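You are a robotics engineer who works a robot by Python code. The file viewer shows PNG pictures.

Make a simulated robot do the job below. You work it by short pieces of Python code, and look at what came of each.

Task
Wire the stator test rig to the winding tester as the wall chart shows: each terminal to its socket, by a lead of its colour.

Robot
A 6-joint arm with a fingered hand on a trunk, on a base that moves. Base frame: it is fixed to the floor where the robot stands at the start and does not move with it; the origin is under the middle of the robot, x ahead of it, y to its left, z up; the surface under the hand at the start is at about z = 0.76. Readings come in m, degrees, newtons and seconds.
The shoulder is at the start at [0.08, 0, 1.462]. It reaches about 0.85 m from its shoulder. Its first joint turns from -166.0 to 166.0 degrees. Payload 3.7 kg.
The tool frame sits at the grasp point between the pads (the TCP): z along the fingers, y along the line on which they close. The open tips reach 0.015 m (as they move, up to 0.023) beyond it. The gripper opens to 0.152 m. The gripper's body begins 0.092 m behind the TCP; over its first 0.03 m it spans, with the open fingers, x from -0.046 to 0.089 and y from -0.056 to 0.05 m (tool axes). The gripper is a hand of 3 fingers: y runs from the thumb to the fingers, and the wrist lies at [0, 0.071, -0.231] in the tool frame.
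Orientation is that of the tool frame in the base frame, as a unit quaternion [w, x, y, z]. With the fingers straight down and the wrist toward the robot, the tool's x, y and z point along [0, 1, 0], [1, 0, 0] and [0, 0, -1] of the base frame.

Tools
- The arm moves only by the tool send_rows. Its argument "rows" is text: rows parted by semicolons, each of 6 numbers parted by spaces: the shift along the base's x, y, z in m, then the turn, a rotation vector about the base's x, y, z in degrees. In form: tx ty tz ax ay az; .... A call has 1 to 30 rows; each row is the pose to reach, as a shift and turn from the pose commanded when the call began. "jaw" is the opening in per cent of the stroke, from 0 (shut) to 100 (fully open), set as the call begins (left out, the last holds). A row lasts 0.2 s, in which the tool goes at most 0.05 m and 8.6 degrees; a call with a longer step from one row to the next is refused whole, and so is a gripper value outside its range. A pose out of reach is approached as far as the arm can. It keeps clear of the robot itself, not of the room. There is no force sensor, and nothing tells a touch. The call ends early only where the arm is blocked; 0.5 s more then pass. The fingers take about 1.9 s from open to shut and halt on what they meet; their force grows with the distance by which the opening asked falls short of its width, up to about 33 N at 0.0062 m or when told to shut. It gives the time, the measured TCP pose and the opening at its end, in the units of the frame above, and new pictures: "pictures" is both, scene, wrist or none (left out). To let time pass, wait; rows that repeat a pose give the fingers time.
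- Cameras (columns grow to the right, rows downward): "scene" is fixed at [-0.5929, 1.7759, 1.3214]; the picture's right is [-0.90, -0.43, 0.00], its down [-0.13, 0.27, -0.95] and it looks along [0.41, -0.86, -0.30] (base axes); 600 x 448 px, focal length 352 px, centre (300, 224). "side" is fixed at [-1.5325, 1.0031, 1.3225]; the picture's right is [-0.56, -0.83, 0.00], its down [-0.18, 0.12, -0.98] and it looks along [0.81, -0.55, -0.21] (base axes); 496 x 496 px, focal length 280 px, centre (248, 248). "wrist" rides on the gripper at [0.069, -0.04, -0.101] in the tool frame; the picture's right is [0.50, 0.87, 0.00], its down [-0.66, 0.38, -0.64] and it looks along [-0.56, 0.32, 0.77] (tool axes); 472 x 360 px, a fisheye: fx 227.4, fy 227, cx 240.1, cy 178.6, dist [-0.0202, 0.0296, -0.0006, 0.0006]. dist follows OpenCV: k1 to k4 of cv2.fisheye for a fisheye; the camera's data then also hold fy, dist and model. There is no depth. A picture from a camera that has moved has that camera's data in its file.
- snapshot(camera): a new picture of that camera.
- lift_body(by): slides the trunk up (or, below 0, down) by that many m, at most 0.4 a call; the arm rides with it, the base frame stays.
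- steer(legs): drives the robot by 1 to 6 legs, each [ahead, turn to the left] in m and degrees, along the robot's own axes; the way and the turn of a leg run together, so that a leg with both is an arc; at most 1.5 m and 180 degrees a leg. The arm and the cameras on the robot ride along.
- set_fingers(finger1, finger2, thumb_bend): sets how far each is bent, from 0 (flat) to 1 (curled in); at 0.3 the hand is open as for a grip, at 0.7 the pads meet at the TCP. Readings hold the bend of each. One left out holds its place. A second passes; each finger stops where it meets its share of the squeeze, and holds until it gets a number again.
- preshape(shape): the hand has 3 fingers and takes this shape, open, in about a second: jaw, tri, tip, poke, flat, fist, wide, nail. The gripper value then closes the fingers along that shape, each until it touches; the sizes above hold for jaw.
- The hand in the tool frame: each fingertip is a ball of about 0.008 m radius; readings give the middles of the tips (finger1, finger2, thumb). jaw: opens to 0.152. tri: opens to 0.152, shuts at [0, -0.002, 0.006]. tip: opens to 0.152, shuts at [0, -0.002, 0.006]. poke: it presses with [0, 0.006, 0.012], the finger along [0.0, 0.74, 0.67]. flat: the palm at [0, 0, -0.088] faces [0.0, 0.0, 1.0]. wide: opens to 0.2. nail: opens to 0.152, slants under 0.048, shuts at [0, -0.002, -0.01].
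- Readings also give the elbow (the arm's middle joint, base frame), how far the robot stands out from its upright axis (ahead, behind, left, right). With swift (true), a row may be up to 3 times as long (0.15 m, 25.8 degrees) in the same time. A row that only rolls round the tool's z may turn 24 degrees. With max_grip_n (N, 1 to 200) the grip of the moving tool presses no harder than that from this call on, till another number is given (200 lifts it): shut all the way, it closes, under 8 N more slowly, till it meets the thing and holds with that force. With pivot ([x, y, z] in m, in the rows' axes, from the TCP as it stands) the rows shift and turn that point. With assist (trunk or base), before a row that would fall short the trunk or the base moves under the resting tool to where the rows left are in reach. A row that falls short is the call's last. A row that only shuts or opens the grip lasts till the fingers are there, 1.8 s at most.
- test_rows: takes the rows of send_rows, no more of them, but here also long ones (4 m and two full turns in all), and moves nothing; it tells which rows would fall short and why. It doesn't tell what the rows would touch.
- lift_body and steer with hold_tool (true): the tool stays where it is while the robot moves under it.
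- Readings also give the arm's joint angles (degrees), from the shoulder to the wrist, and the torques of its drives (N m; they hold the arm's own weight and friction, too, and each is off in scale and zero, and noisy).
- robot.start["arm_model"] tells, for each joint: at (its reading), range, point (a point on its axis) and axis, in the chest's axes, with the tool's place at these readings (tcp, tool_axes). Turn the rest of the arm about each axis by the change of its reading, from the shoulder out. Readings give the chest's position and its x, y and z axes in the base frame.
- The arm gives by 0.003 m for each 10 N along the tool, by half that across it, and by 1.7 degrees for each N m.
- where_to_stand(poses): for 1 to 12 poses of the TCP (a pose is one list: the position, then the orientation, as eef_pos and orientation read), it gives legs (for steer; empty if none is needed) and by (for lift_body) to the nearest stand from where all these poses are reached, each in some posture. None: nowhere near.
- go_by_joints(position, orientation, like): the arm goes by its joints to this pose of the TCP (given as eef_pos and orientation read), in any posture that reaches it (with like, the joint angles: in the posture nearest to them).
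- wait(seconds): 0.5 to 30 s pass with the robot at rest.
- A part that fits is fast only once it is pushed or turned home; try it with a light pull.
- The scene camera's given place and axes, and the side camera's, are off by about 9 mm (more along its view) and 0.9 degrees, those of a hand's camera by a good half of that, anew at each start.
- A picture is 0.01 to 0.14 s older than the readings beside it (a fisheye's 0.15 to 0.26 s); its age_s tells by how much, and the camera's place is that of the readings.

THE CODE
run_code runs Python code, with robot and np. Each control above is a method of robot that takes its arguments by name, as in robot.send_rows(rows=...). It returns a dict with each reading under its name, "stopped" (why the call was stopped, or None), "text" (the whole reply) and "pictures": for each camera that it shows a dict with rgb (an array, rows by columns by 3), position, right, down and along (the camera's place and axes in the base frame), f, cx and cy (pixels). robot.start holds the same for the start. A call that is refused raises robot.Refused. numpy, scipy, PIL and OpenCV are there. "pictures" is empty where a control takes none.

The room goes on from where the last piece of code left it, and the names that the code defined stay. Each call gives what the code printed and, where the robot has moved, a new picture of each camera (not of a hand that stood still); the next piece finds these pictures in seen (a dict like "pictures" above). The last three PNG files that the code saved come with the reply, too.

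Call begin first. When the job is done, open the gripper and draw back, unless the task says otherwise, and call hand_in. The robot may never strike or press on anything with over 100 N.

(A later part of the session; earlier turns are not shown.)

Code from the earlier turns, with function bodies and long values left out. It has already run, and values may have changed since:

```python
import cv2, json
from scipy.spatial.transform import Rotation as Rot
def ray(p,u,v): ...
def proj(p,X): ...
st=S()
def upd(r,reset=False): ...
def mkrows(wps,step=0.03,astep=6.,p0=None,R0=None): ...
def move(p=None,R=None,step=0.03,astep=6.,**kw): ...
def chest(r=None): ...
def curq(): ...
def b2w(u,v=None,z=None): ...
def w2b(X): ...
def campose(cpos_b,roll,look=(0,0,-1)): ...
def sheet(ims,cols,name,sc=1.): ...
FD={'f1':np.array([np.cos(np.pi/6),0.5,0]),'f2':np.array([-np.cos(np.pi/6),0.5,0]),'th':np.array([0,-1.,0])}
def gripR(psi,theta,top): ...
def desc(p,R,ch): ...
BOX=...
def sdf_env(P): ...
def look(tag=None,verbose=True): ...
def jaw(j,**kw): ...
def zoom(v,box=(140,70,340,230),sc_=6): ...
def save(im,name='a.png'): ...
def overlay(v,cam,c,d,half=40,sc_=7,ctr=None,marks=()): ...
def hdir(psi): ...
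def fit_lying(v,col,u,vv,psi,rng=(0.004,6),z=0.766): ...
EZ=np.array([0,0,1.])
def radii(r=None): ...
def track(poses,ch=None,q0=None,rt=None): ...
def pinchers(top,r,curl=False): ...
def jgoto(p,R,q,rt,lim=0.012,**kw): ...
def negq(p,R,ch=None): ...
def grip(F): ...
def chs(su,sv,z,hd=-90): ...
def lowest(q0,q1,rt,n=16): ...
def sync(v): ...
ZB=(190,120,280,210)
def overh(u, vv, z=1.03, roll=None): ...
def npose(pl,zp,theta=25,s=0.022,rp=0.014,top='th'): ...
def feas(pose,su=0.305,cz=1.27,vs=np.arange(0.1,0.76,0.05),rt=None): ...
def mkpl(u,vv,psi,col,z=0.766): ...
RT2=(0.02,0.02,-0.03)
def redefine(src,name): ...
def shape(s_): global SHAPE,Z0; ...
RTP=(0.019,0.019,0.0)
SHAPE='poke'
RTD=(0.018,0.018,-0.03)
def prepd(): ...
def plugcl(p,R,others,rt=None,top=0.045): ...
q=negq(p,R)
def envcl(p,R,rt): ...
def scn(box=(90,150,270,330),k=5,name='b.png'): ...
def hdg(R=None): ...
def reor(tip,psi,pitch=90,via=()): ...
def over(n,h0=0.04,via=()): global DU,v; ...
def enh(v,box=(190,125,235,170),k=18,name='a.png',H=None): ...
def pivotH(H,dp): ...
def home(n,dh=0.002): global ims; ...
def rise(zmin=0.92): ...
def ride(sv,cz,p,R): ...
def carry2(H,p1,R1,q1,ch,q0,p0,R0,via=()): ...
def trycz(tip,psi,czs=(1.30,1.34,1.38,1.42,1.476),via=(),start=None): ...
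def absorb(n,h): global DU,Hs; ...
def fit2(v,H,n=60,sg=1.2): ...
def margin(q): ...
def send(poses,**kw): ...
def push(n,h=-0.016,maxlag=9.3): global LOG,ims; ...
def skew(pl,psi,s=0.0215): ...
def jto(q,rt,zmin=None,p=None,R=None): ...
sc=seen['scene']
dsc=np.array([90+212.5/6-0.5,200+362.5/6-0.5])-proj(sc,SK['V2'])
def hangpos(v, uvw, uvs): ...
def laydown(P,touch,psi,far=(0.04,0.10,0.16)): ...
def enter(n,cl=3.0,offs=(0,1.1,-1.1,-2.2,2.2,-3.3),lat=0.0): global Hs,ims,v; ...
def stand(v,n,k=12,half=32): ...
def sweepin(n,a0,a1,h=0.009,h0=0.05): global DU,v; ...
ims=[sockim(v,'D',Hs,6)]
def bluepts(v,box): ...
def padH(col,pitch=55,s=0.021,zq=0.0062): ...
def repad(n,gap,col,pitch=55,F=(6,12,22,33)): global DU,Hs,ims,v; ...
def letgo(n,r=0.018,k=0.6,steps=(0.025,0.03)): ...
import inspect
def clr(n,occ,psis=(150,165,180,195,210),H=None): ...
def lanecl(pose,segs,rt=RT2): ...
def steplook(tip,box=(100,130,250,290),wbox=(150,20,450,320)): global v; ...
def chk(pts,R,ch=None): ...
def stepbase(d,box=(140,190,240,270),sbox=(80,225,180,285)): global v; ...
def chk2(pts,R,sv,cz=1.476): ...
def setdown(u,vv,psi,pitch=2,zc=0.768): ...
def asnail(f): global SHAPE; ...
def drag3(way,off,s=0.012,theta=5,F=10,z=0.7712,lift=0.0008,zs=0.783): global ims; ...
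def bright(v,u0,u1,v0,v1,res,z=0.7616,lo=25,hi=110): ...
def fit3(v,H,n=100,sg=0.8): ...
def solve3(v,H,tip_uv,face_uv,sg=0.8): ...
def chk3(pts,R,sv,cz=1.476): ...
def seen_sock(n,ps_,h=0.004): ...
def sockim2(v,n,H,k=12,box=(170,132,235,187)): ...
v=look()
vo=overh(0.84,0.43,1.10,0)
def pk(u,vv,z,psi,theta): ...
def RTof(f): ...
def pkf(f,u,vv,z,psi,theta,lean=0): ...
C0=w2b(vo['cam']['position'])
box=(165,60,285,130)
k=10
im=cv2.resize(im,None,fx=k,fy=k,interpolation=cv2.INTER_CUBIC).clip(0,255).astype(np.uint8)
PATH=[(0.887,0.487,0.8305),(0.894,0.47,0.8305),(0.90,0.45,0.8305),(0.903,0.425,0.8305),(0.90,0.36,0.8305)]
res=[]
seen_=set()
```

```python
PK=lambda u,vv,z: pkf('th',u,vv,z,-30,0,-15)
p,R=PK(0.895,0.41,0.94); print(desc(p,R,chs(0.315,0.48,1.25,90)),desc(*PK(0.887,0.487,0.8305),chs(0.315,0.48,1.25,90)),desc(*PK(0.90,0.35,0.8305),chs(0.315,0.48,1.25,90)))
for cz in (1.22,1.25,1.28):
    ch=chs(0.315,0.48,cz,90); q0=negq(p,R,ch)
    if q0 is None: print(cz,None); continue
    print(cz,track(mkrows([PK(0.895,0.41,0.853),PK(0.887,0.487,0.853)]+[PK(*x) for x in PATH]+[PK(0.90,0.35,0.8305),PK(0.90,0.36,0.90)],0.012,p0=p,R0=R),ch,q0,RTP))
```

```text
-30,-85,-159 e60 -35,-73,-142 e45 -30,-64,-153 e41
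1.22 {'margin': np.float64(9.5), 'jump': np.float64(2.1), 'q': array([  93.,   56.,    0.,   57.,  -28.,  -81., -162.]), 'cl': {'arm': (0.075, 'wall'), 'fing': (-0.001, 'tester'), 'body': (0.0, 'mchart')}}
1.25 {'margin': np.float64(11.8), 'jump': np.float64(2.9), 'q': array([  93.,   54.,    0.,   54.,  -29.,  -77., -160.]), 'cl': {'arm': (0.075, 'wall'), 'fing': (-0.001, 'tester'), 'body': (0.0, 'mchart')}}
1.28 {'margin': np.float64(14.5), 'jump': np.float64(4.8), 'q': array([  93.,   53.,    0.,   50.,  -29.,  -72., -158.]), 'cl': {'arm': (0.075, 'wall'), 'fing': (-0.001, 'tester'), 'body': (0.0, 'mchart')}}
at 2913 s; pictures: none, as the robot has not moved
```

```python
ride(0.48,1.27,*PK(0.895,0.41,0.94)); v=look()
if v['nf']>=4: sync(v)
send(mkrows([PK(0.895,0.41,0.856)],0.012)); v=look()
if v['nf']>=4: sync(v)
send(mkrows([PK(0.886,0.487,0.854)],0.006)); v=look(); save(zoom(v,(120,60,380,300),4),'a.png'); scn((100,190,200,270),11)
```

```text
base {'u': 0.316, 'v': 0.397, 'hd': 90.3, 'su': 0.317, 'sv': 0.484, 'z': 1.272}
loc n=12 med px 0.03 true-cmd mm [-1.   0.6 -1.2] deg [-0.17 -0.03 -0.03] true-read [ 0.1  0.  -0.7]
loc n=13 med px 0.04 true-cmd mm [-0.2  0.6 -0.4] deg [ 0.29  0.13 -0.04] true-read [-0.6  0.6 -0.6]
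loc n=12 med px 0.05 true-cmd mm [ 0.8 -0.3  0.2] deg [-0.28  0.1  -0.02] true-read [ 1.3 -0.7  0.1]
at 2943 s; pictures: scene, wrist, side, a.png, b.png
```

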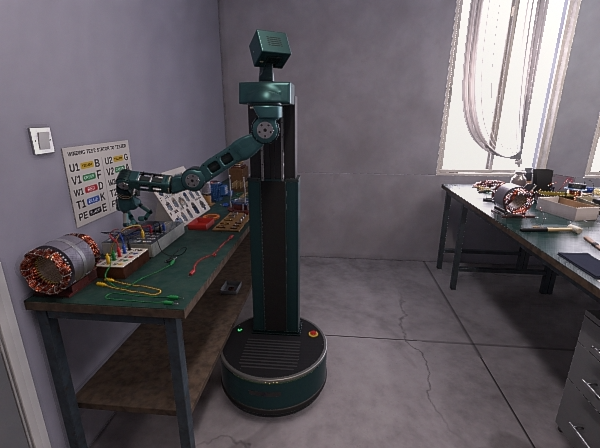

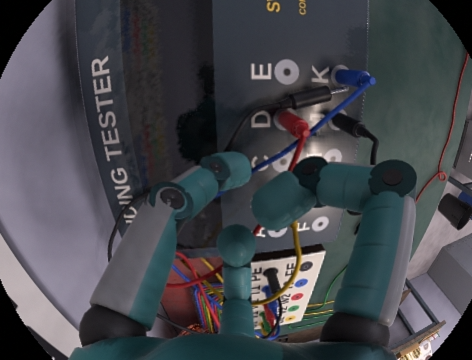

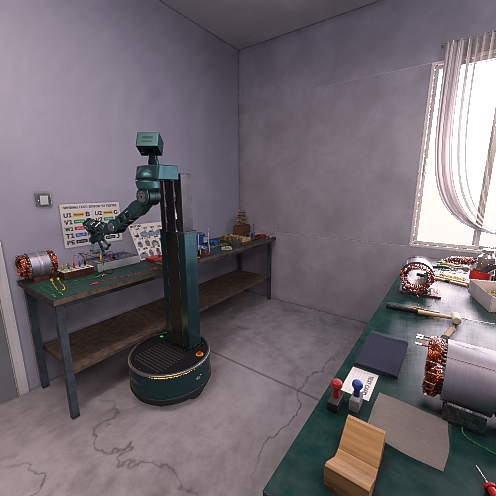

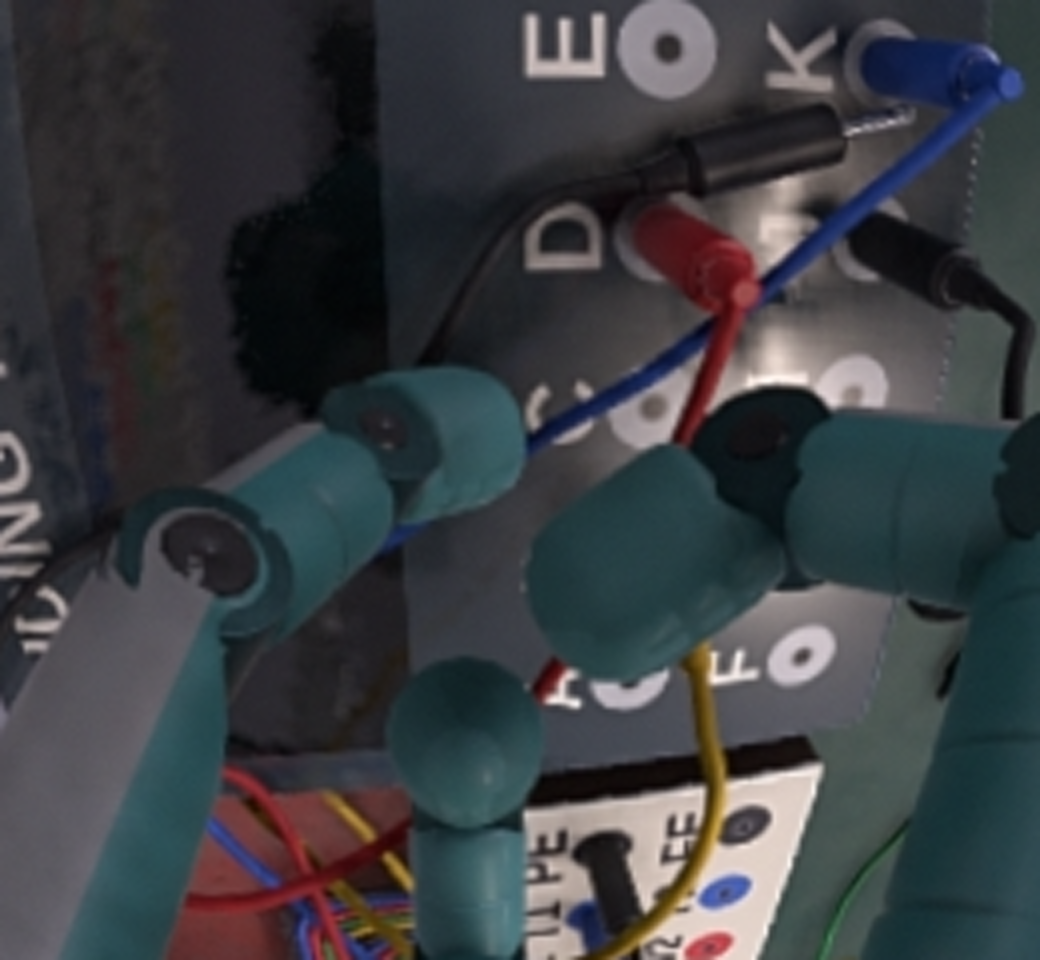

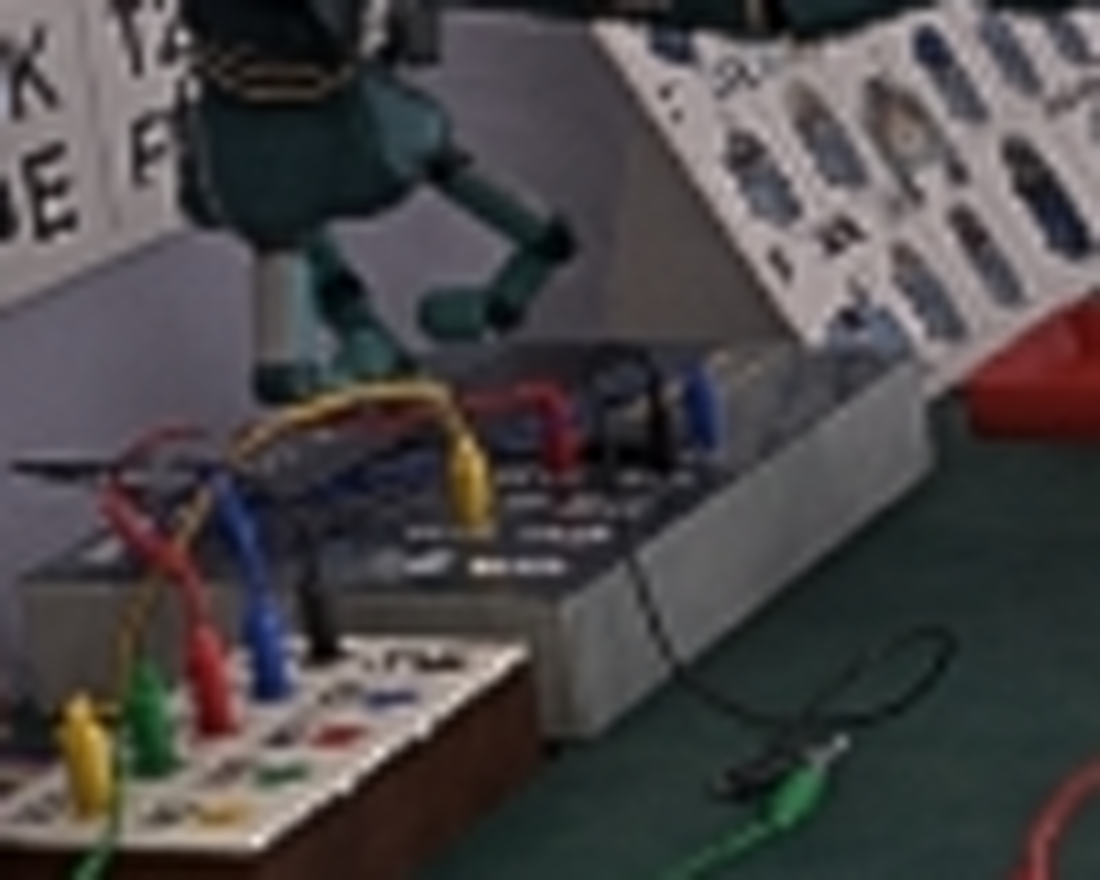

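```python
sync(v); send(mkrows([PK(0.886,0.485,0.8305)],0.005)); v=look(); a_=zoom(v,(170,70,330,230),4)
send(mkrows([PK(*x) for x in PATH[1:3]],0.005)); v=look(); sheet([a_,zoom(v,(170,70,330,230),4)],2,'a.png')
```

```text
loc n=14 med px 0.06 true-cmd mm [-0.5 -0.4  1.1] deg [-0.24  0.06 -0.01] true-read [ 0.2 -0.5 -0.4]
loc n=12 med px 0.07 true-cmd mm [-0.3  0.4  0.7] deg [-0.23  0.04 -0.01] true-read [-0.1  1.4 -0.2]
at 2948 s; pictures: scene, wrist, side, a.png
```

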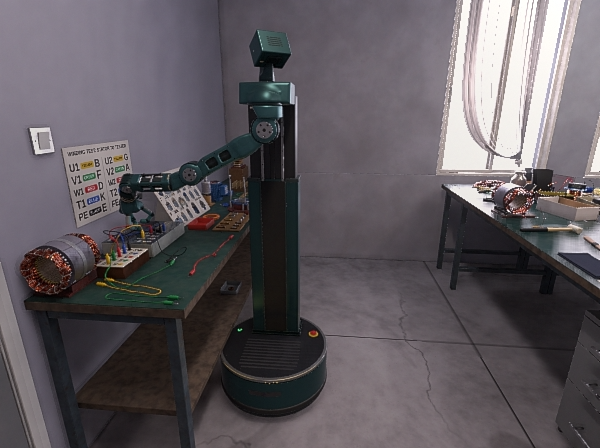

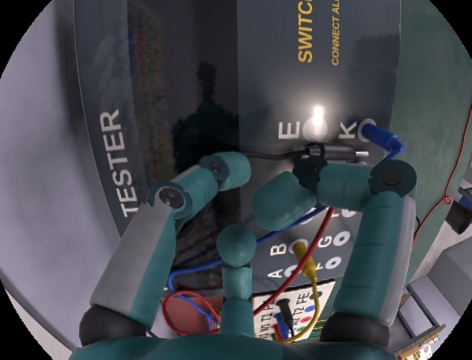

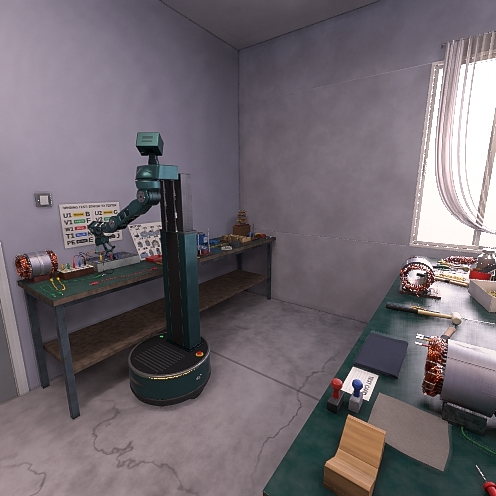

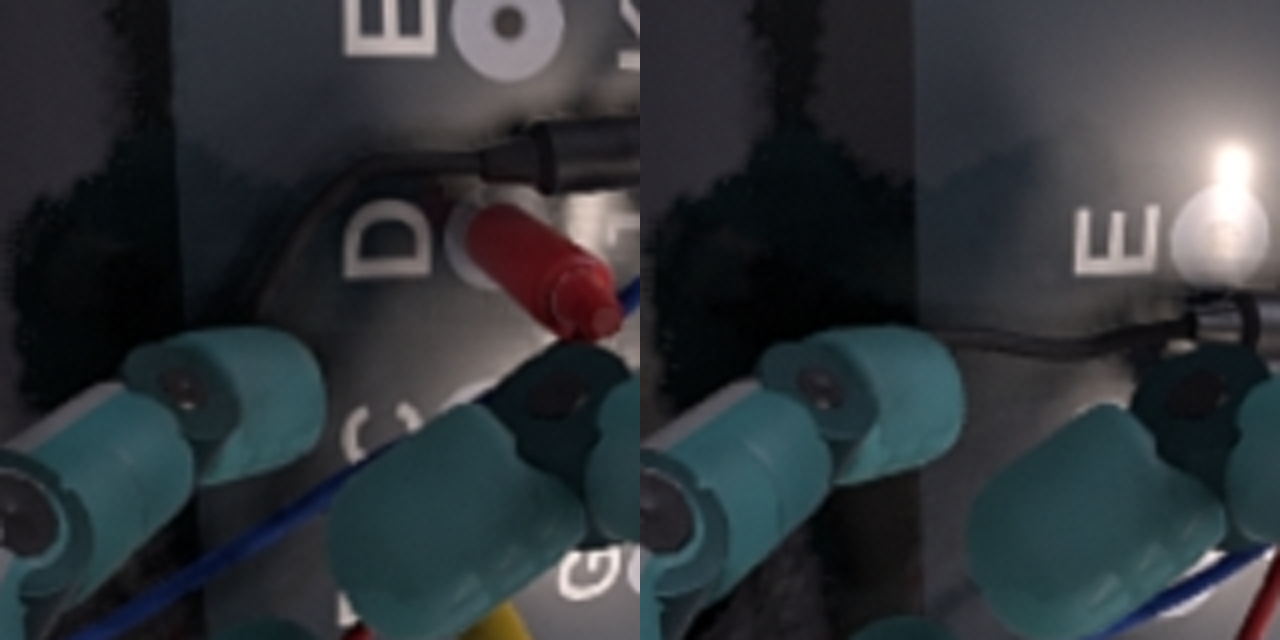

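```python
send(mkrows([PK(0.906,0.425,0.8293),PK(0.91,0.40,0.8293)],0.005)); v=look(); a_=zoom(v,(170,70,370,270),3)
send(mkrows([PK(0.905,0.36,0.8293)],0.005)); v=look(); sheet([a_,zoom(v,(170,70,370,270),3)],2,'a.png')
```

```text
loc n=12 med px 0.11 true-cmd mm [-0.5  1.4  2. ] deg [-0.17 -0.13  0.05] true-read [0.8 1.5 1.1]
loc n=11 med px 0.06 true-cmd mm [0.  0.9 1.7] deg [-0.06 -0.18  0.05] true-read [ 1.1  0.6 -0.4]
at 2954 s; pictures: scene, wrist, side, a.png
```

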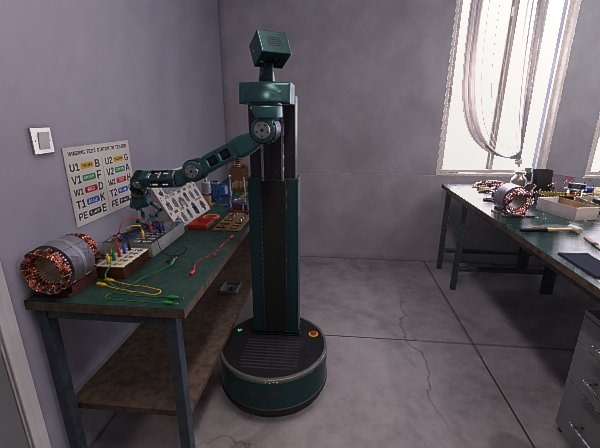

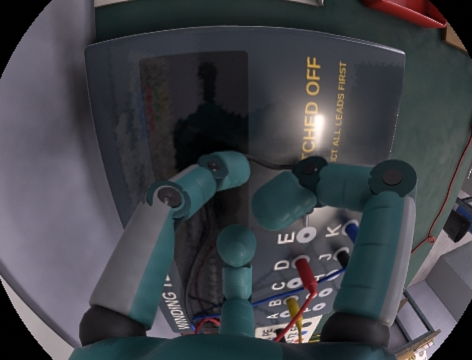

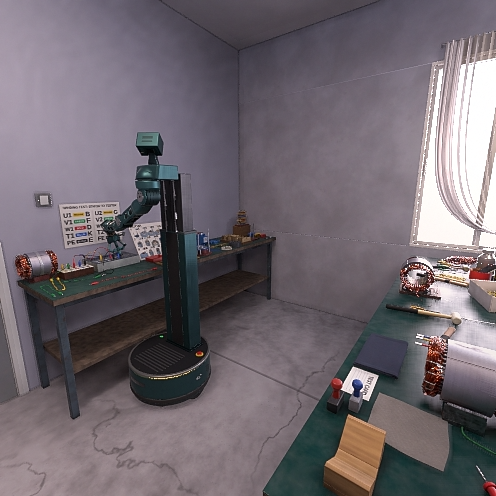

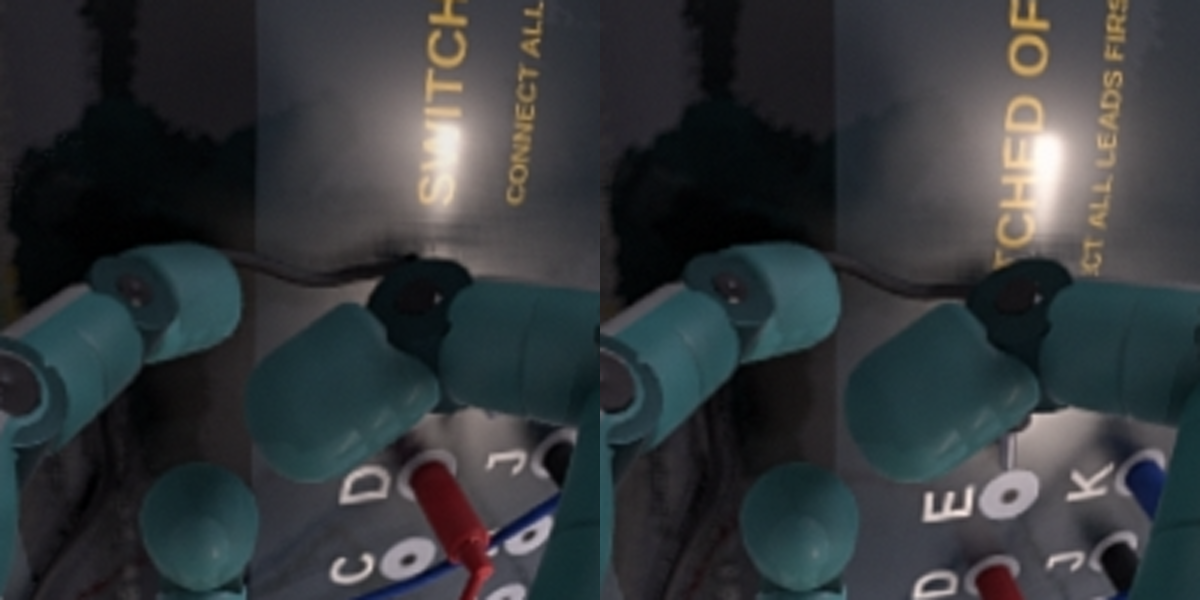

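```python
send(mkrows([PK(0.90,0.37,0.835),PK(0.89,0.385,0.86),PK(0.88,0.40,0.94)],0.008)); r=robot.lift_body(by=0.09); upd(r,True); shape('jaw'); jaw(100)
vo=overh(0.83,0.42,1.09,0); save(bright(vo,0.77,1.0,0.27,0.58,0.0003,z=0.826,lo=10,hi=150),'a.png')
```

```text
Traceback (most recent call last):
  File "code387", line 2, in <module>
    vo=overh(0.83,0.42,1.09,0); save(bright(vo,0.77,1.0,0.27,0.58,0.0003,z=0.826,lo=10,hi=150),'a.png')
  File "code99", line 10, in overh
    jgoto(p,R,q,(0.084,)*3,lim=0.02); v=look(); sync(v); return v
    ~~~~~^^^^^^^^^^^^^^^^^^^^^^^^^^^
  File "code39", line 14, in jgoto
    if min(x[0] for x in pi.values())<lim: raise RuntimeError('clearance %s'%pi)
                                           ^^^^^^^^^^^^^^^^^^^^^^^^^^^^^^^^^^^^^
RuntimeError: clearance {'arm': (0.097, 'wall'), 'fing': (-0.023, 'wall'), 'body': (0.052, 'wall')}
at 2961 s; pictures: scene, wrist, side
```

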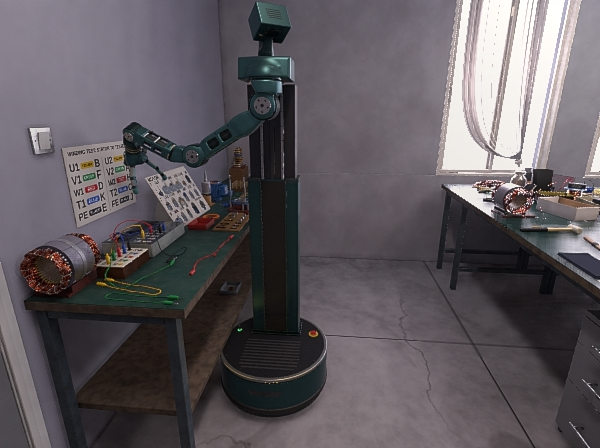

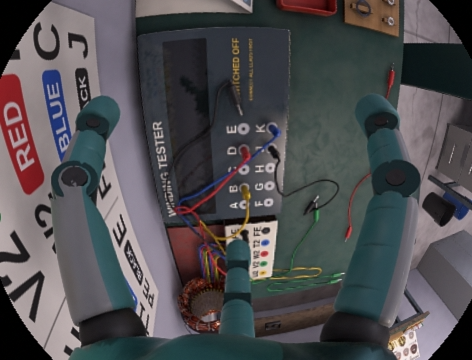

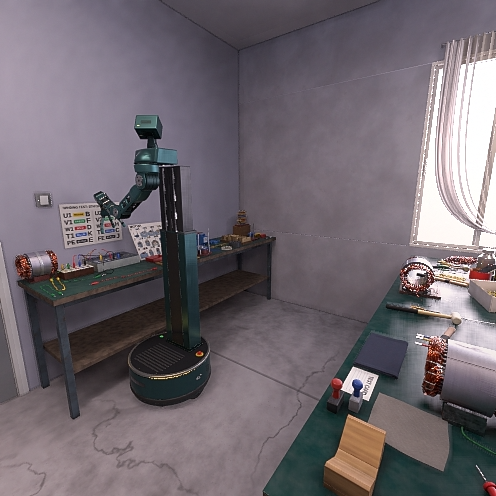

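```python
vo=look(); sync(vo); save(bright(vo,0.77,1.0,0.27,0.58,0.0003,z=0.826,lo=10,hi=150),'a.png'); move(st.p+b2w(-0.08,0,0)-b2w(0,0,0),step=0.02)
pl=fit_lying(vo,'black',0.85,0.395,98,rng=(0.006,12),z=0.8262); print(pl['b'].round(4),pl['psi'],pl['score'])
```

```text
loc n=19 med px 0.06 true-cmd mm [-0.2  1.1 -0. ] deg [0.   0.02 0.06] true-read [-0.2  1.4 -0.1]
[0.8587 0.3886 0.8262] 103.31977398280856 20.17575454711914
at 2963 s; pictures: scene, wrist, side, a.png
```

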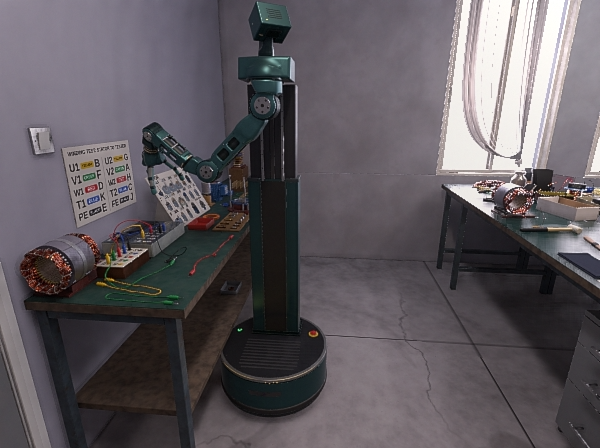

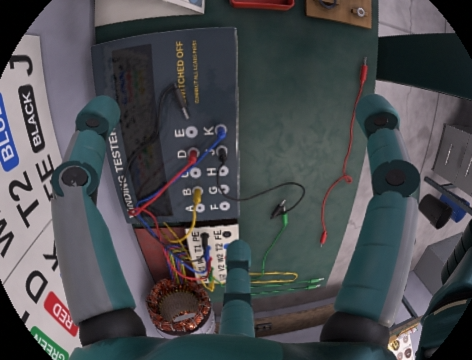

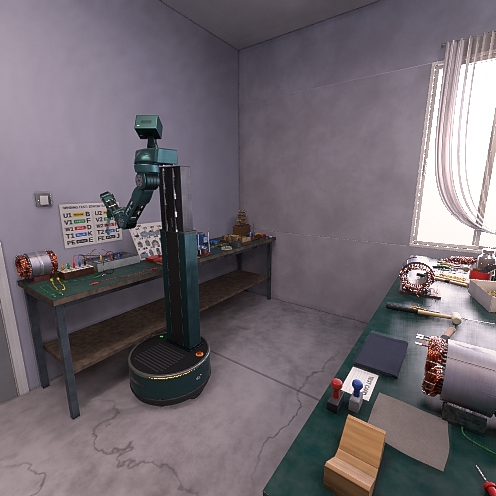

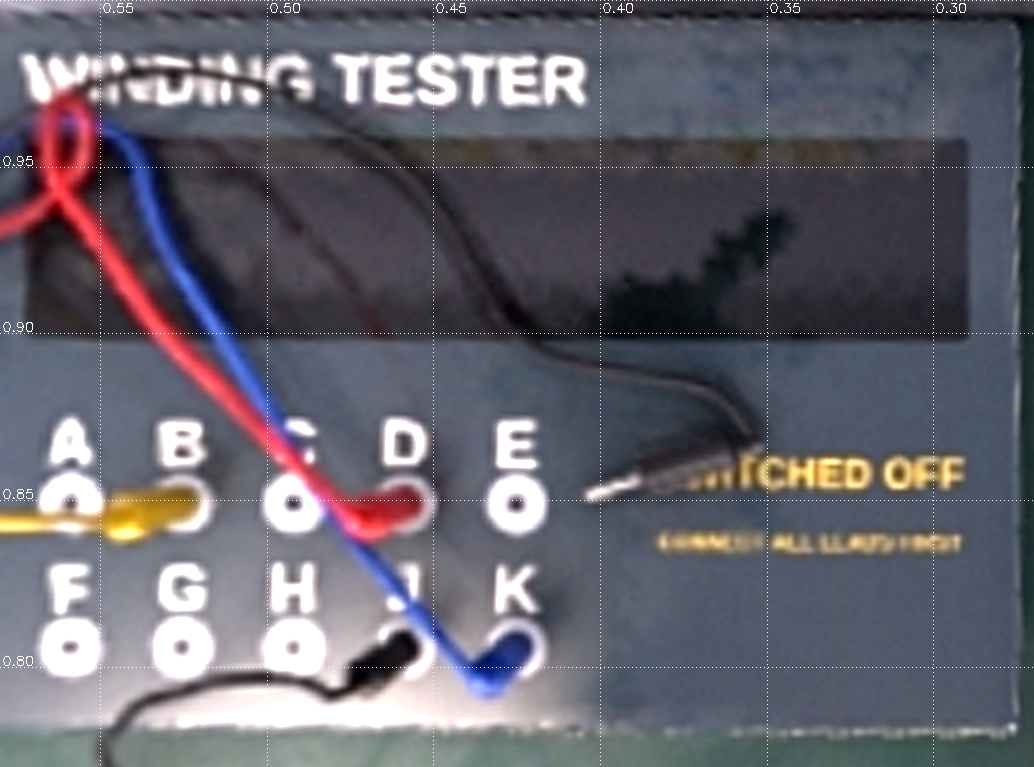

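```python
print(np.arange(0.1,0.76,0.05).round(2))
for ps_ in (-120,-105,-90,-75,-60):
  for uv in ((0.82,0.335),(0.84,0.335)):
    q_=mkpl(*uv,ps_,'black',0.8262); P_=npose(q_,0.8296,20,0.021)
    print(ps_,uv,asnail(lambda:(envcl(*P_,RT2),min(plugcl(*P_,['K','J','D'],RT2).values()))),'\n    ',feas(P_,su=0.315,cz=1.27),'|',feas(P_,su=0.315,cz=1.34))
```

```text
[0.1  0.15 0.2  0.25 0.3  0.35 0.4  0.45 0.5  0.55 0.6  0.65 0.7  0.75]
-120 (0.82, 0.335) ({'tester': -2}, np.float64(0.1)) 
        .   .   .   .   .   .   .   .   .   .   .   .   .   . |    .   .   .   .   .   .   .   .   .   .   .   .   .   .
-120 (0.84, 0.335) ({'tester': -2}, np.float64(7.0)) 
        .   .   .   .   .   .   .   .   .   .   .   .   .   . |    .   .   .   .   .   .   .   .   .   .   .   .   .   .
-105 (0.82, 0.335) ({'tester': -2}, np.float64(12.8)) 
        .   .   .   .   .   .   .   .   .   .   .   .   .   . |    .   .   .   .   .   .   .   .   .   .   .   .   .   .
-105 (0.84, 0.335) ({'tester': -2}, np.float64(7.5)) 
        .   .   .   .   .   .   .   .   .   .   .   .   .   . |    .   .   .   .   .   .   .   .   .   .   .   .   .   .
-90 (0.82, 0.335) ({'tester': -2}, np.float64(27.2)) 
        .   .   .   . -74 -82 -87 -91 -94 -97 -98 -97   .   . |    .   .   .   .   .   .   .   . -76   .   .   .   .   .
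-90 (0.84, 0.335) ({'tester': -2}, np.float64(20.5)) 
        .   .   .   .   . -75 -82 -87 -90 -92 -92   .   .   . |    .   .   .   .   .   .   .   .   .   .   .   .   .   .
-75 (0.82, 0.335) ({'tester': -2}, np.float64(25.9)) 
        .   .   . -84 -92 -97-102-105-109-112-114-115-116-112 |    .   .   .   . -75 -82 -87 -92 -95 -98 -99 -98   .   .
-75 (0.84, 0.335) ({'tester': -2}, np.float64(31.5)) 
        .   .   . -79 -88 -94 -99-103-106-109-111-111-110   . |    .   .   .   .   . -76 -83 -88 -91 -93 -93   .   .   .
-60 (0.82, 0.335) ({'tester': -2}, np.float64(17.9)) 
        . -83 -93-100-105-110-115-119-123-127-131-134-137-138 |    .   . -75 -85 -92 -97-102-106-110-114-117-120-120   .
-60 (0.84, 0.335) ({'tester': -2, 'mchart': 23}, np.float64(32.1)) 
        .   . -90 -97-103-108-113-117-121-125-128-131-133-132 |    .   .   . -81 -89 -94 -99-104-108-111-113-114-110   .
at 2963 s; pictures: none, as the robot has not moved
```

```python
def gpose(u,vv,hpsi,z,theta=5):
    # pinch point (u,v), hand heading hpsi
    R=gripR(hpsi,theta,'th'); o=R@(-FD['th']*0.007+EZ*0.0065); return b2w(u,vv,z)-o,R
def plan_drag(way,z,rt=RTD,svs=np.arange(0.1,0.72,0.05),czs=(1.25,1.31),others=('K','J','D')):
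    s0=SHAPE; out=[]
    wp=[gpose(*w_,z) for w_ in way]; ps=mkrows(wp[1:],0.02,8,p0=wp[0][0],R0=wp[0][1])
    print([ (envcl(*x,rt),min(plugcl(*x,others,rt).values())) for x in wp])
    for cz in czs:
        for sv in svs:
            ch=chs(0.315,sv,cz,90); q0=negq(*wp[0],ch); qh=negq(wp[0][0]+[0,0,0.07],wp[0][1],ch); qe=negq(wp[-1][0]+[0,0,0.06],wp[-1][1],ch)
            if q0 is None or qh is None or qe is None: continue
            tr=track(ps,ch,q0,rt)
            if tr and min(tr['margin'],margin(q0),margin(qh),margin(qe))>2 and tr['jump']<25: print(cz,round(sv,2),round(min(tr['margin'],margin(q0),margin(qh),margin(qe))),q0.round(),tr['q'],tr['cl'])
for e_ in (0,10,20):
    print('A',e_); plan_drag([(0.860,0.3765,-65),(0.845,0.36,-35),(0.835,0.35,e_)],0.8314)
for e_ in (70,85):
    print('B',e_); plan_drag([(0.835,0.35,5),(0.83,0.35,40),(0.825,0.35,e_)],0.8314)
```

```text
A 0
[({'tester': 1, 'mchart': 18}, np.float64(33.7)), ({'tester': 1, 'mchart': -14}, np.float64(35.7)), ({'tester': 1, 'mchart': -16}, np.float64(18.1))]
1.25 0.2 7 [ 64.  58.   0.  32. -45. -91. -89.] [  71.   32.    0.   84.  -14.  -73. -162.] {'arm': (0.066, 'mchart'), 'fing': (0.001, 'tester'), 'body': (-0.019, 'mchart')}
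1.25 0.25 2 [ 68.  50.   0.  48. -45. -94. -98.] [  77.   30.    0.   88.   -9.  -74. -168.] {'arm': (0.066, 'mchart'), 'fing': (0.001, 'tester'), 'body': (-0.019, 'mchart')}
1.31 0.25 4 [ 68.  53.   0.  29. -45. -82. -87.] [  77.   27.    0.   79.  -10.  -62. -166.] {'arm': (0.066, 'mchart'), 'fing': (0.001, 'tester'), 'body': (-0.019, 'mchart')}
A 10
[({'tester': 1, 'mchart': 18}, np.float64(33.7)), ({'tester': 1, 'mchart': -14}, np.float64(35.7)), ({'tester': 1, 'mchart': -8}, np.float64(21.6))]
A 20
[({'tester': 1, 'mchart': 18}, np.float64(33.7)), ({'tester': 1, 'mchart': -14}, np.float64(35.7)), ({'tester': 1, 'mchart': 1}, np.float64(27.7))]
B 70
[({'tester': 1, 'mchart': -12}, np.float64(19.5)), ({'tester': 1, 'mchart': 18}, np.float64(43.5)), ({'tester': 1, 'mchart': 10}, np.float64(44.0))]
1.25 0.45 6 [104.  30.   0.  88.  14. -75. 163.] [ 110.   42.    0.   65.   46. -102.  102.] {'arm': (0.02, 'mchart'), 'fing': (0.001, 'tester'), 'body': (-0.007, 'mchart')}
1.25 0.5 5 [110.  32.   0.  83.  18. -74. 157.] [ 115.   46.    0.   57.   46. -103.   95.] {'arm': (0.02, 'mchart'), 'fing': (0.001, 'tester'), 'body': (-0.007, 'mchart')}
1.25 0.55 6 [115.  36.   0.  77.  22. -73. 151.] [ 120.   53.    0.   43.   45. -101.   87.] {'arm': (0.02, 'mchart'), 'fing': (0.001, 'tester'), 'body': (-0.007, 'mchart')}
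1.31 0.4 3 [ 97.  26.   0.  82.  10. -63. 167.] [105.  37.   0.  61.  45. -92.  99.] {'arm': (0.02, 'mchart'), 'fing': (0.001, 'tester'), 'body': (-0.007, 'mchart')}
1.31 0.45 9 [104.  27.   0.  79.  15. -63. 160.] [110.  41.   0.  54.  45. -94.  93.] {'arm': (0.02, 'mchart'), 'fing': (0.001, 'tester'), 'body': (-0.007, 'mchart')}
1.31 0.5 12 [110.  30.   0.  74.  19. -63. 153.] [115.  47.   0.  43.  45. -93.  86.] {'arm': (0.02, 'mchart'), 'fing': (0.001, 'tester'), 'body': (-0.007, 'mchart')}
B 85
[({'tester': 1, 'mchart': -12}, np.float64(19.5)), ({'tester': 1, 'mchart': 18}, np.float64(43.5)), ({'tester': 1, 'mchart': 8}, np.float64(39.4))]
1.31 0.4 3 [ 97.  26.   0.  82.  10. -63. 167.] [105.  43.   0.  50.  45. -99.  85.] {'arm': (0.02, 'mchart'), 'fing': (0.001, 'tester'), 'body': (-0.007, 'mchart')}
1.31 0.45 6 [104.  27.   0.  79.  15. -63. 160.] [110.  47.   0.  41.  44. -99.  78.] {'arm': (0.02, 'mchart'), 'fing': (0.001, 'tester'), 'body': (-0.007, 'mchart')}
at 2963 s; pictures: none, as the robot has not moved
```

```python
v=look(); sd=robot.snapshot(camera='side')['pictures']['side']; sp=robot.snapshot(camera='scene')['pictures']['scene']
p,R=campose([0.74,0.33,1.12],0); q=negq(p,R); lw=lowest(curq(),q,(0.084,)*3); print(lw.min(),desc(p,R,chest()))
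shape('nail'); jaw(15); jgoto(p,R,q,(0.03,)*3,lim=0.02); v3=look(); sync(v3)
save(zoom(v3,(290,0,472,200),5),'a.png'); save(zoom(robot.snapshot(camera='scene')['pictures']['scene'],(135,160,225,240),10),'b.png')
```

```text
loc n=15 med px 0.06 true-cmd mm [-0.8  0.1 -0.3] deg [-0.04  0.05  0.04] true-read [ 0.8 -0.2  0. ]
Traceback (most recent call last):
  File "code391", line 2, in <module>
    p,R=campose([0.74,0.33,1.12],0); q=negq(p,R); lw=lowest(curq(),q,(0.084,)*3); print(lw.min(),desc(p,R,chest()))
                                                     ~~~~~~^^^^^^^^^^^^^^^^^^^^^
  File "code93", line 4, in lowest
    p,R=fkw(np.array(q0)+(np.array(q1)-np.array(q0))*i/n); zs.append(((S_[:,:3]@R.T+p)[:,2]-S_[:,3]).min())
                          ~~~~~~~~~~~~^~~~~~~~~~~~~
TypeError: unsupported operand type(s) for -: 'NoneType' and 'float'
at 2963 s; pictures: scene, wrist, side
```

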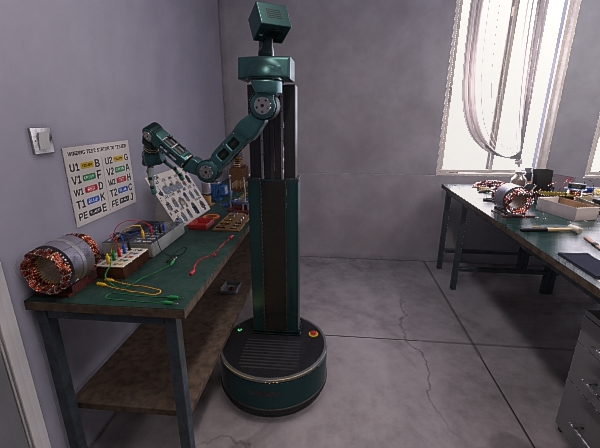

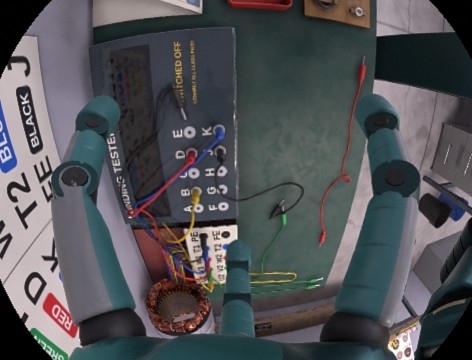

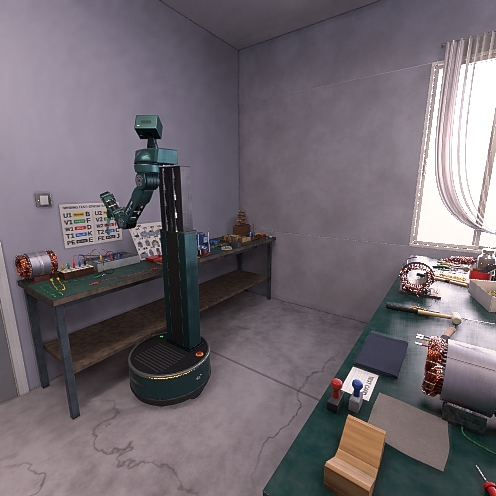

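```python
def hit(cam,uv,axis,val):
    C=w2b(cam['position']); d=w2b(ray(cam,*uv))-w2b(np.zeros(3)); t=(val-C[axis])/d[axis]; return C+d*t
save(zoom(v,(80,0,240,60),7),'a.png')
bl=hit(v['cam'],(204,12),2,0.762); print('bottom-left',bl.round(3))
for vv in (0.22,0.24,0.26):
    print(vv,'top-left',hit(sc,np.array((145.0,178.6))-dsc,1,vv).round(3),'edge pt',hit(sc,np.array((173,221))-dsc,1,vv).round(3))
print('bottom-right',hit(sc,np.array((210.2,209))-dsc,2,0.762).round(3))
```

```text
bottom-left [0.82  0.234 0.762]
0.22 top-left [0.976 0.22  1.018] edge pt [0.855 0.22  0.802]
0.24 top-left [0.965 0.24  1.022] edge pt [0.846 0.24  0.808]
0.26 top-left [0.953 0.26  1.026] edge pt [0.836 0.26  0.815]
bottom-right [ 0.8   -0.178  0.762]
at 2963 s; pictures: a.png
```

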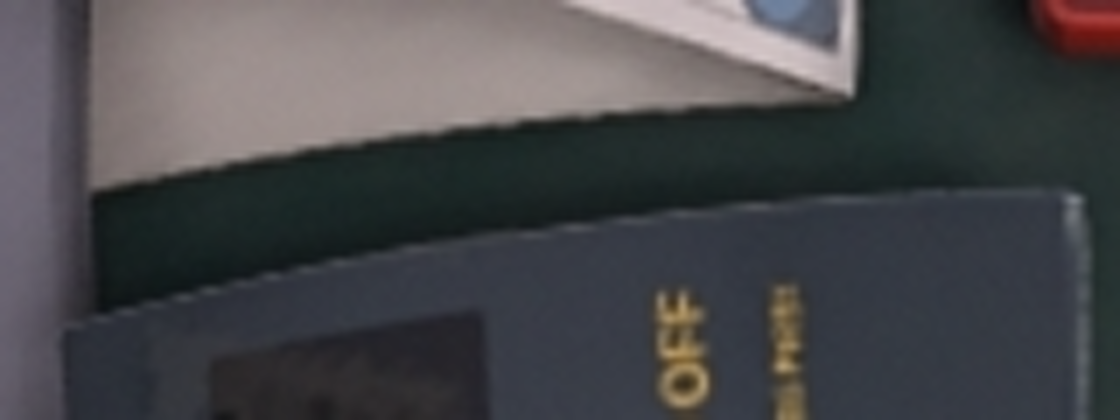

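```python
BOX.pop('mchart',None)
src=inspect.getsource(sdf_env).replace("    return out","    dp=(-(P[:,0]-0.805)*1.72+(P[:,2]-0.76))/1.99; out['mchart']=np.max([dp,P[:,1]-0.247,P[:,2]-1.03,-0.19-P[:,1]],0)\n    return out"); redefine(src,'sdf_env')
def drag4(pl0,way,rev=0,s=0.012,dz=0.0,theta=5,F=10,rt=RTD,zh=0.075,fit=True):
    # way: [(u,v,hand heading)] of the pinch point; the hand starts at heading plug+rev
    global pl,ims
    pl=pl0; z=0.7712+dz; G=lambda zz:gpose(*w2b(pl['c']-pl['d']*s)[:2],pl['psi']+rev,zz,theta)
    p0,R=G(z+zh); q=negq(p0,R); assert q is not None,'no ik'
    dn=mkrows([G(z+0.017)],0.012,p0=p0,R0=R); wp=[gpose(*w_,z+0.0008,theta) for w_ in way]
    tr=track(dn+mkrows(wp,0.01,5,p0=G(z)[0],R0=R),q0=q,rt=rt); print(tr); assert tr and tr['margin']>1.5 and tr['jump']<25 and min(x[0] for x in tr['cl'].values())>-0.002
    jto(q,rt,p=p0,R=R); send(dn); v=look(verbose=False); sync(v)
    if fit:
        p2=fit_lying(v,pl['col'],pl['b'][0],pl['b'][1],pl['psi'],rng=(0.003,5),z=0.766+dz); print('plug',p2['b'].round(4),round(p2['psi'],1),round(p2['score']),v['nf'])
        if np.linalg.norm(p2['b']-pl['b'])<0.005 and abs(p2['psi']-pl['psi'])<8: pl=p2
    ims=[overlay(v,v['cam'],pl['c'],pl['d'],45,4)]
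    move(*G(z+0.007),step=0.005,astep=3); v=look(verbose=False); sync(v); move(*G(z),step=0.004)
    for i in range(3):
        grip(F+2*i); pinchers('th',0.007); r_=radii()
        if r_[0][0]+r_[1][0]<29.5: break
        move(st.p+[0,0,0.0004])
    v=look(verbose=False); print(radii()[:2]); ims.append(zoom(v,ZB,4))
    send(mkrows([(st.p+[0,0,0.0008],st.R)]+wp,0.007,3)); v=look(verbose=False); print(radii()[:2]); ims.append(zoom(v,ZB,4))
    grip(200); pinchers('th',0.0185); move(st.p+[0,0,0.06],step=0.012); sheet(ims,3,'b.png')
pl=mkpl(0.8563,0.3885,106,'black',0.8262)
plan_drag([(0.860,0.3765,-66),(0.845,0.36,-35),(0.835,0.35,0)],0.8314,svs=(0.2,0.22,0.25),czs=(1.25,1.28))
```

```text
[({'tester': 1}, np.float64(32.9)), ({'tester': 1}, np.float64(35.7)), ({'tester': 1, 'mchart': 15}, np.float64(18.1))]
1.25 0.2 7 [ 64.  58.   0.  31. -45. -91. -88.] [  71.   32.    0.   84.  -14.  -73. -162.] {'arm': (0.122, 'mchart'), 'fing': (0.001, 'tester'), 'body': (0.015, 'mchart')}
1.25 0.22 5 [ 65.  55.   0.  39. -45. -93. -92.] [  73.   31.    0.   86.  -12.  -73. -165.] {'arm': (0.122, 'mchart'), 'fing': (0.001, 'tester'), 'body': (0.015, 'mchart')}
1.25 0.25 2 [ 68.  51.   0.  47. -45. -94. -97.] [  77.   30.    0.   88.   -9.  -74. -168.] {'arm': (0.122, 'mchart'), 'fing': (0.001, 'tester'), 'body': (0.015, 'mchart')}
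1.28 0.22 6 [ 65.  57.   0.  28. -45. -86. -86.] [  73.   29.    0.   82.  -13.  -68. -163.] {'arm': (0.122, 'mchart'), 'fing': (0.001, 'tester'), 'body': (0.015, 'mchart')}
1.28 0.25 3 [ 68.  51.   0.  40. -45. -89. -92.] [  77.   28.    0.   84.  -10.  -68. -167.] {'arm': (0.122, 'mchart'), 'fing': (0.001, 'tester'), 'body': (0.015, 'mchart')}
at 2963 s; pictures: none, as the robot has not moved
```

```python
prepd(); G_=w2b(pl['c']-pl['d']*0.012)
ride(0.22,1.26,*gpose(G_[0],G_[1],-66,0.9064)); drag4(pl,[(0.845,0.36,-35),(0.835,0.35,0)],rev=-172,dz=0.0602)
v=look(); save(bright(v,0.77,1.0,0.27,0.50,0.00025,z=0.826,lo=10,hi=150),'a.png')
```

```text
base {'u': 0.318, 'v': 0.142, 'hd': 90.4, 'su': 0.318, 'sv': 0.223, 'z': 1.263}
{'margin': np.float64(8.1), 'jump': np.float64(5.8), 'q': array([  74.,   30.,    0.,   85.,  -12.,  -71., -164.]), 'cl': {'arm': (0.12, 'mchart'), 'fing': (0.001, 'tester'), 'body': (0.015, 'mchart')}}
plug [0.8586 0.3834 0.8262] 107.9 16 4
[(12.4, 8.0), (11.9, 7.9)]
[(10.3, 6.6), (11.9, 7.9)]
loc n=3 med px 0.02 true-cmd mm [-0.8  0.3 -1.3] deg [0.21 0.1  0.1 ] true-read [ 0.7 -0.3  0.1]
at 3002 s; pictures: scene, wrist, side, b.png, a.png
```

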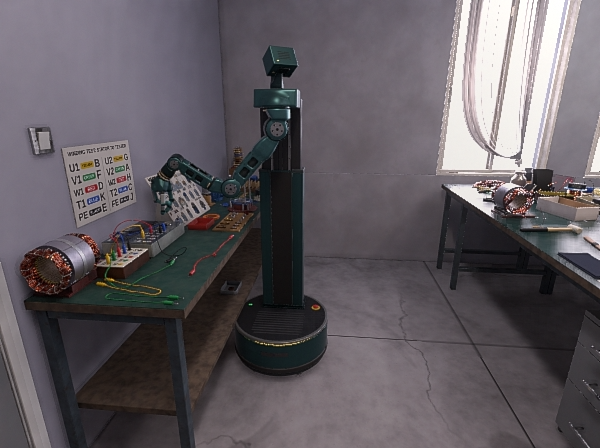

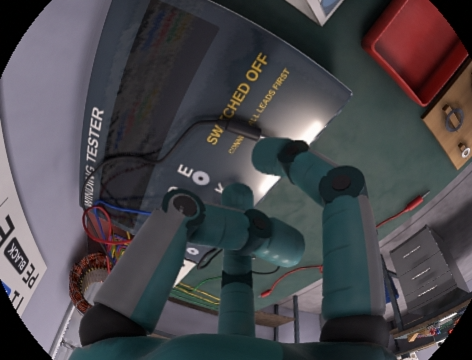

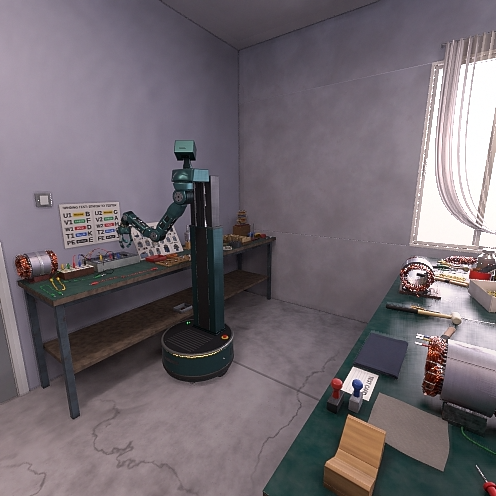

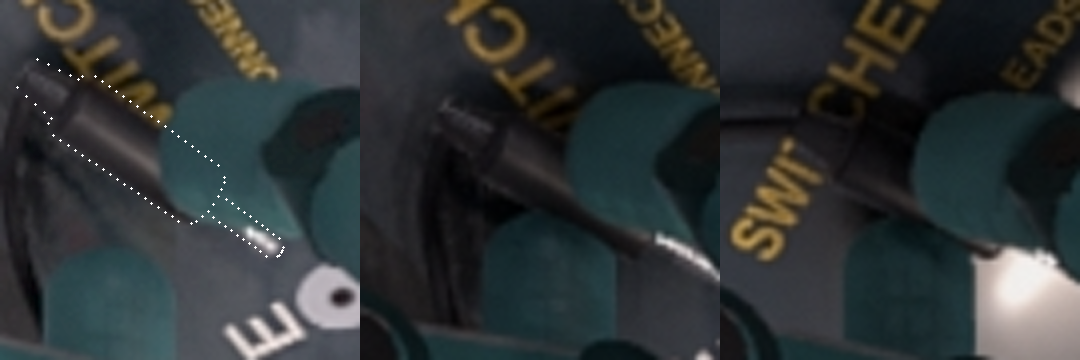

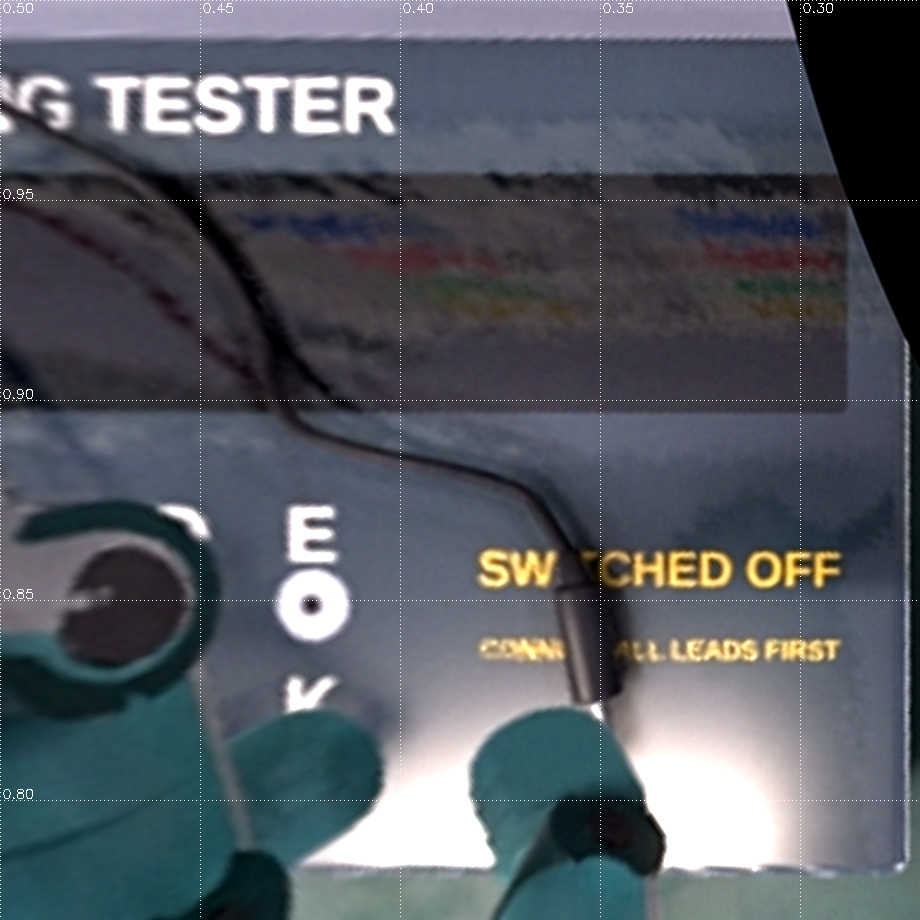

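```python
pl=mkpl(0.8252,0.351,189,'black',0.8262); G_=w2b(pl['c']-pl['d']*0.012)
plan_drag([(G_[0],G_[1],3),(0.83,0.347,45),(0.822,0.345,90)],0.8314,svs=(0.43,0.45,0.47,0.5),czs=(1.28,1.30))
ride(0.46,1.30,*gpose(G_[0],G_[1],3,0.9064)); drag4(pl,[(0.83,0.347,45),(0.822,0.345,89)],rev=-186,dz=0.0602)
v=look(); save(bright(v,0.77,1.0,0.27,0.50,0.00025,z=0.826,lo=10,hi=150),'a.png')
```

```text
[({'tester': 1, 'mchart': 12}, np.float64(16.5)), ({'tester': 1}, np.float64(49.5)), ({'tester': 1}, np.float64(42.0))]
base {'u': 0.313, 'v': 0.379, 'hd': 90.5, 'su': 0.315, 'sv': 0.459, 'z': 1.301}
{'margin': np.float64(7.4), 'jump': np.float64(6.5), 'q': array([ 112.,   49.,    0.,   40.,   43., -104.,   74.]), 'cl': {'arm': (0.087, 'mchart'), 'fing': (0.001, 'tester'), 'body': (0.018, 'mchart')}}
plug [0.8281 0.3476 0.8262] 198.5 10 1
[(11.2, 8.0), (14.3, 8.0)]
[(10.6, 7.1), (13.7, 8.8)]
loc n=4 med px 0.06 true-cmd mm [-0.8 -0.4 -0.3] deg [ 0.23 -0.07  0.27] true-read [-0.6 -0.7  0.5]
at 3045 s; pictures: scene, wrist, side, b.png, a.png
```

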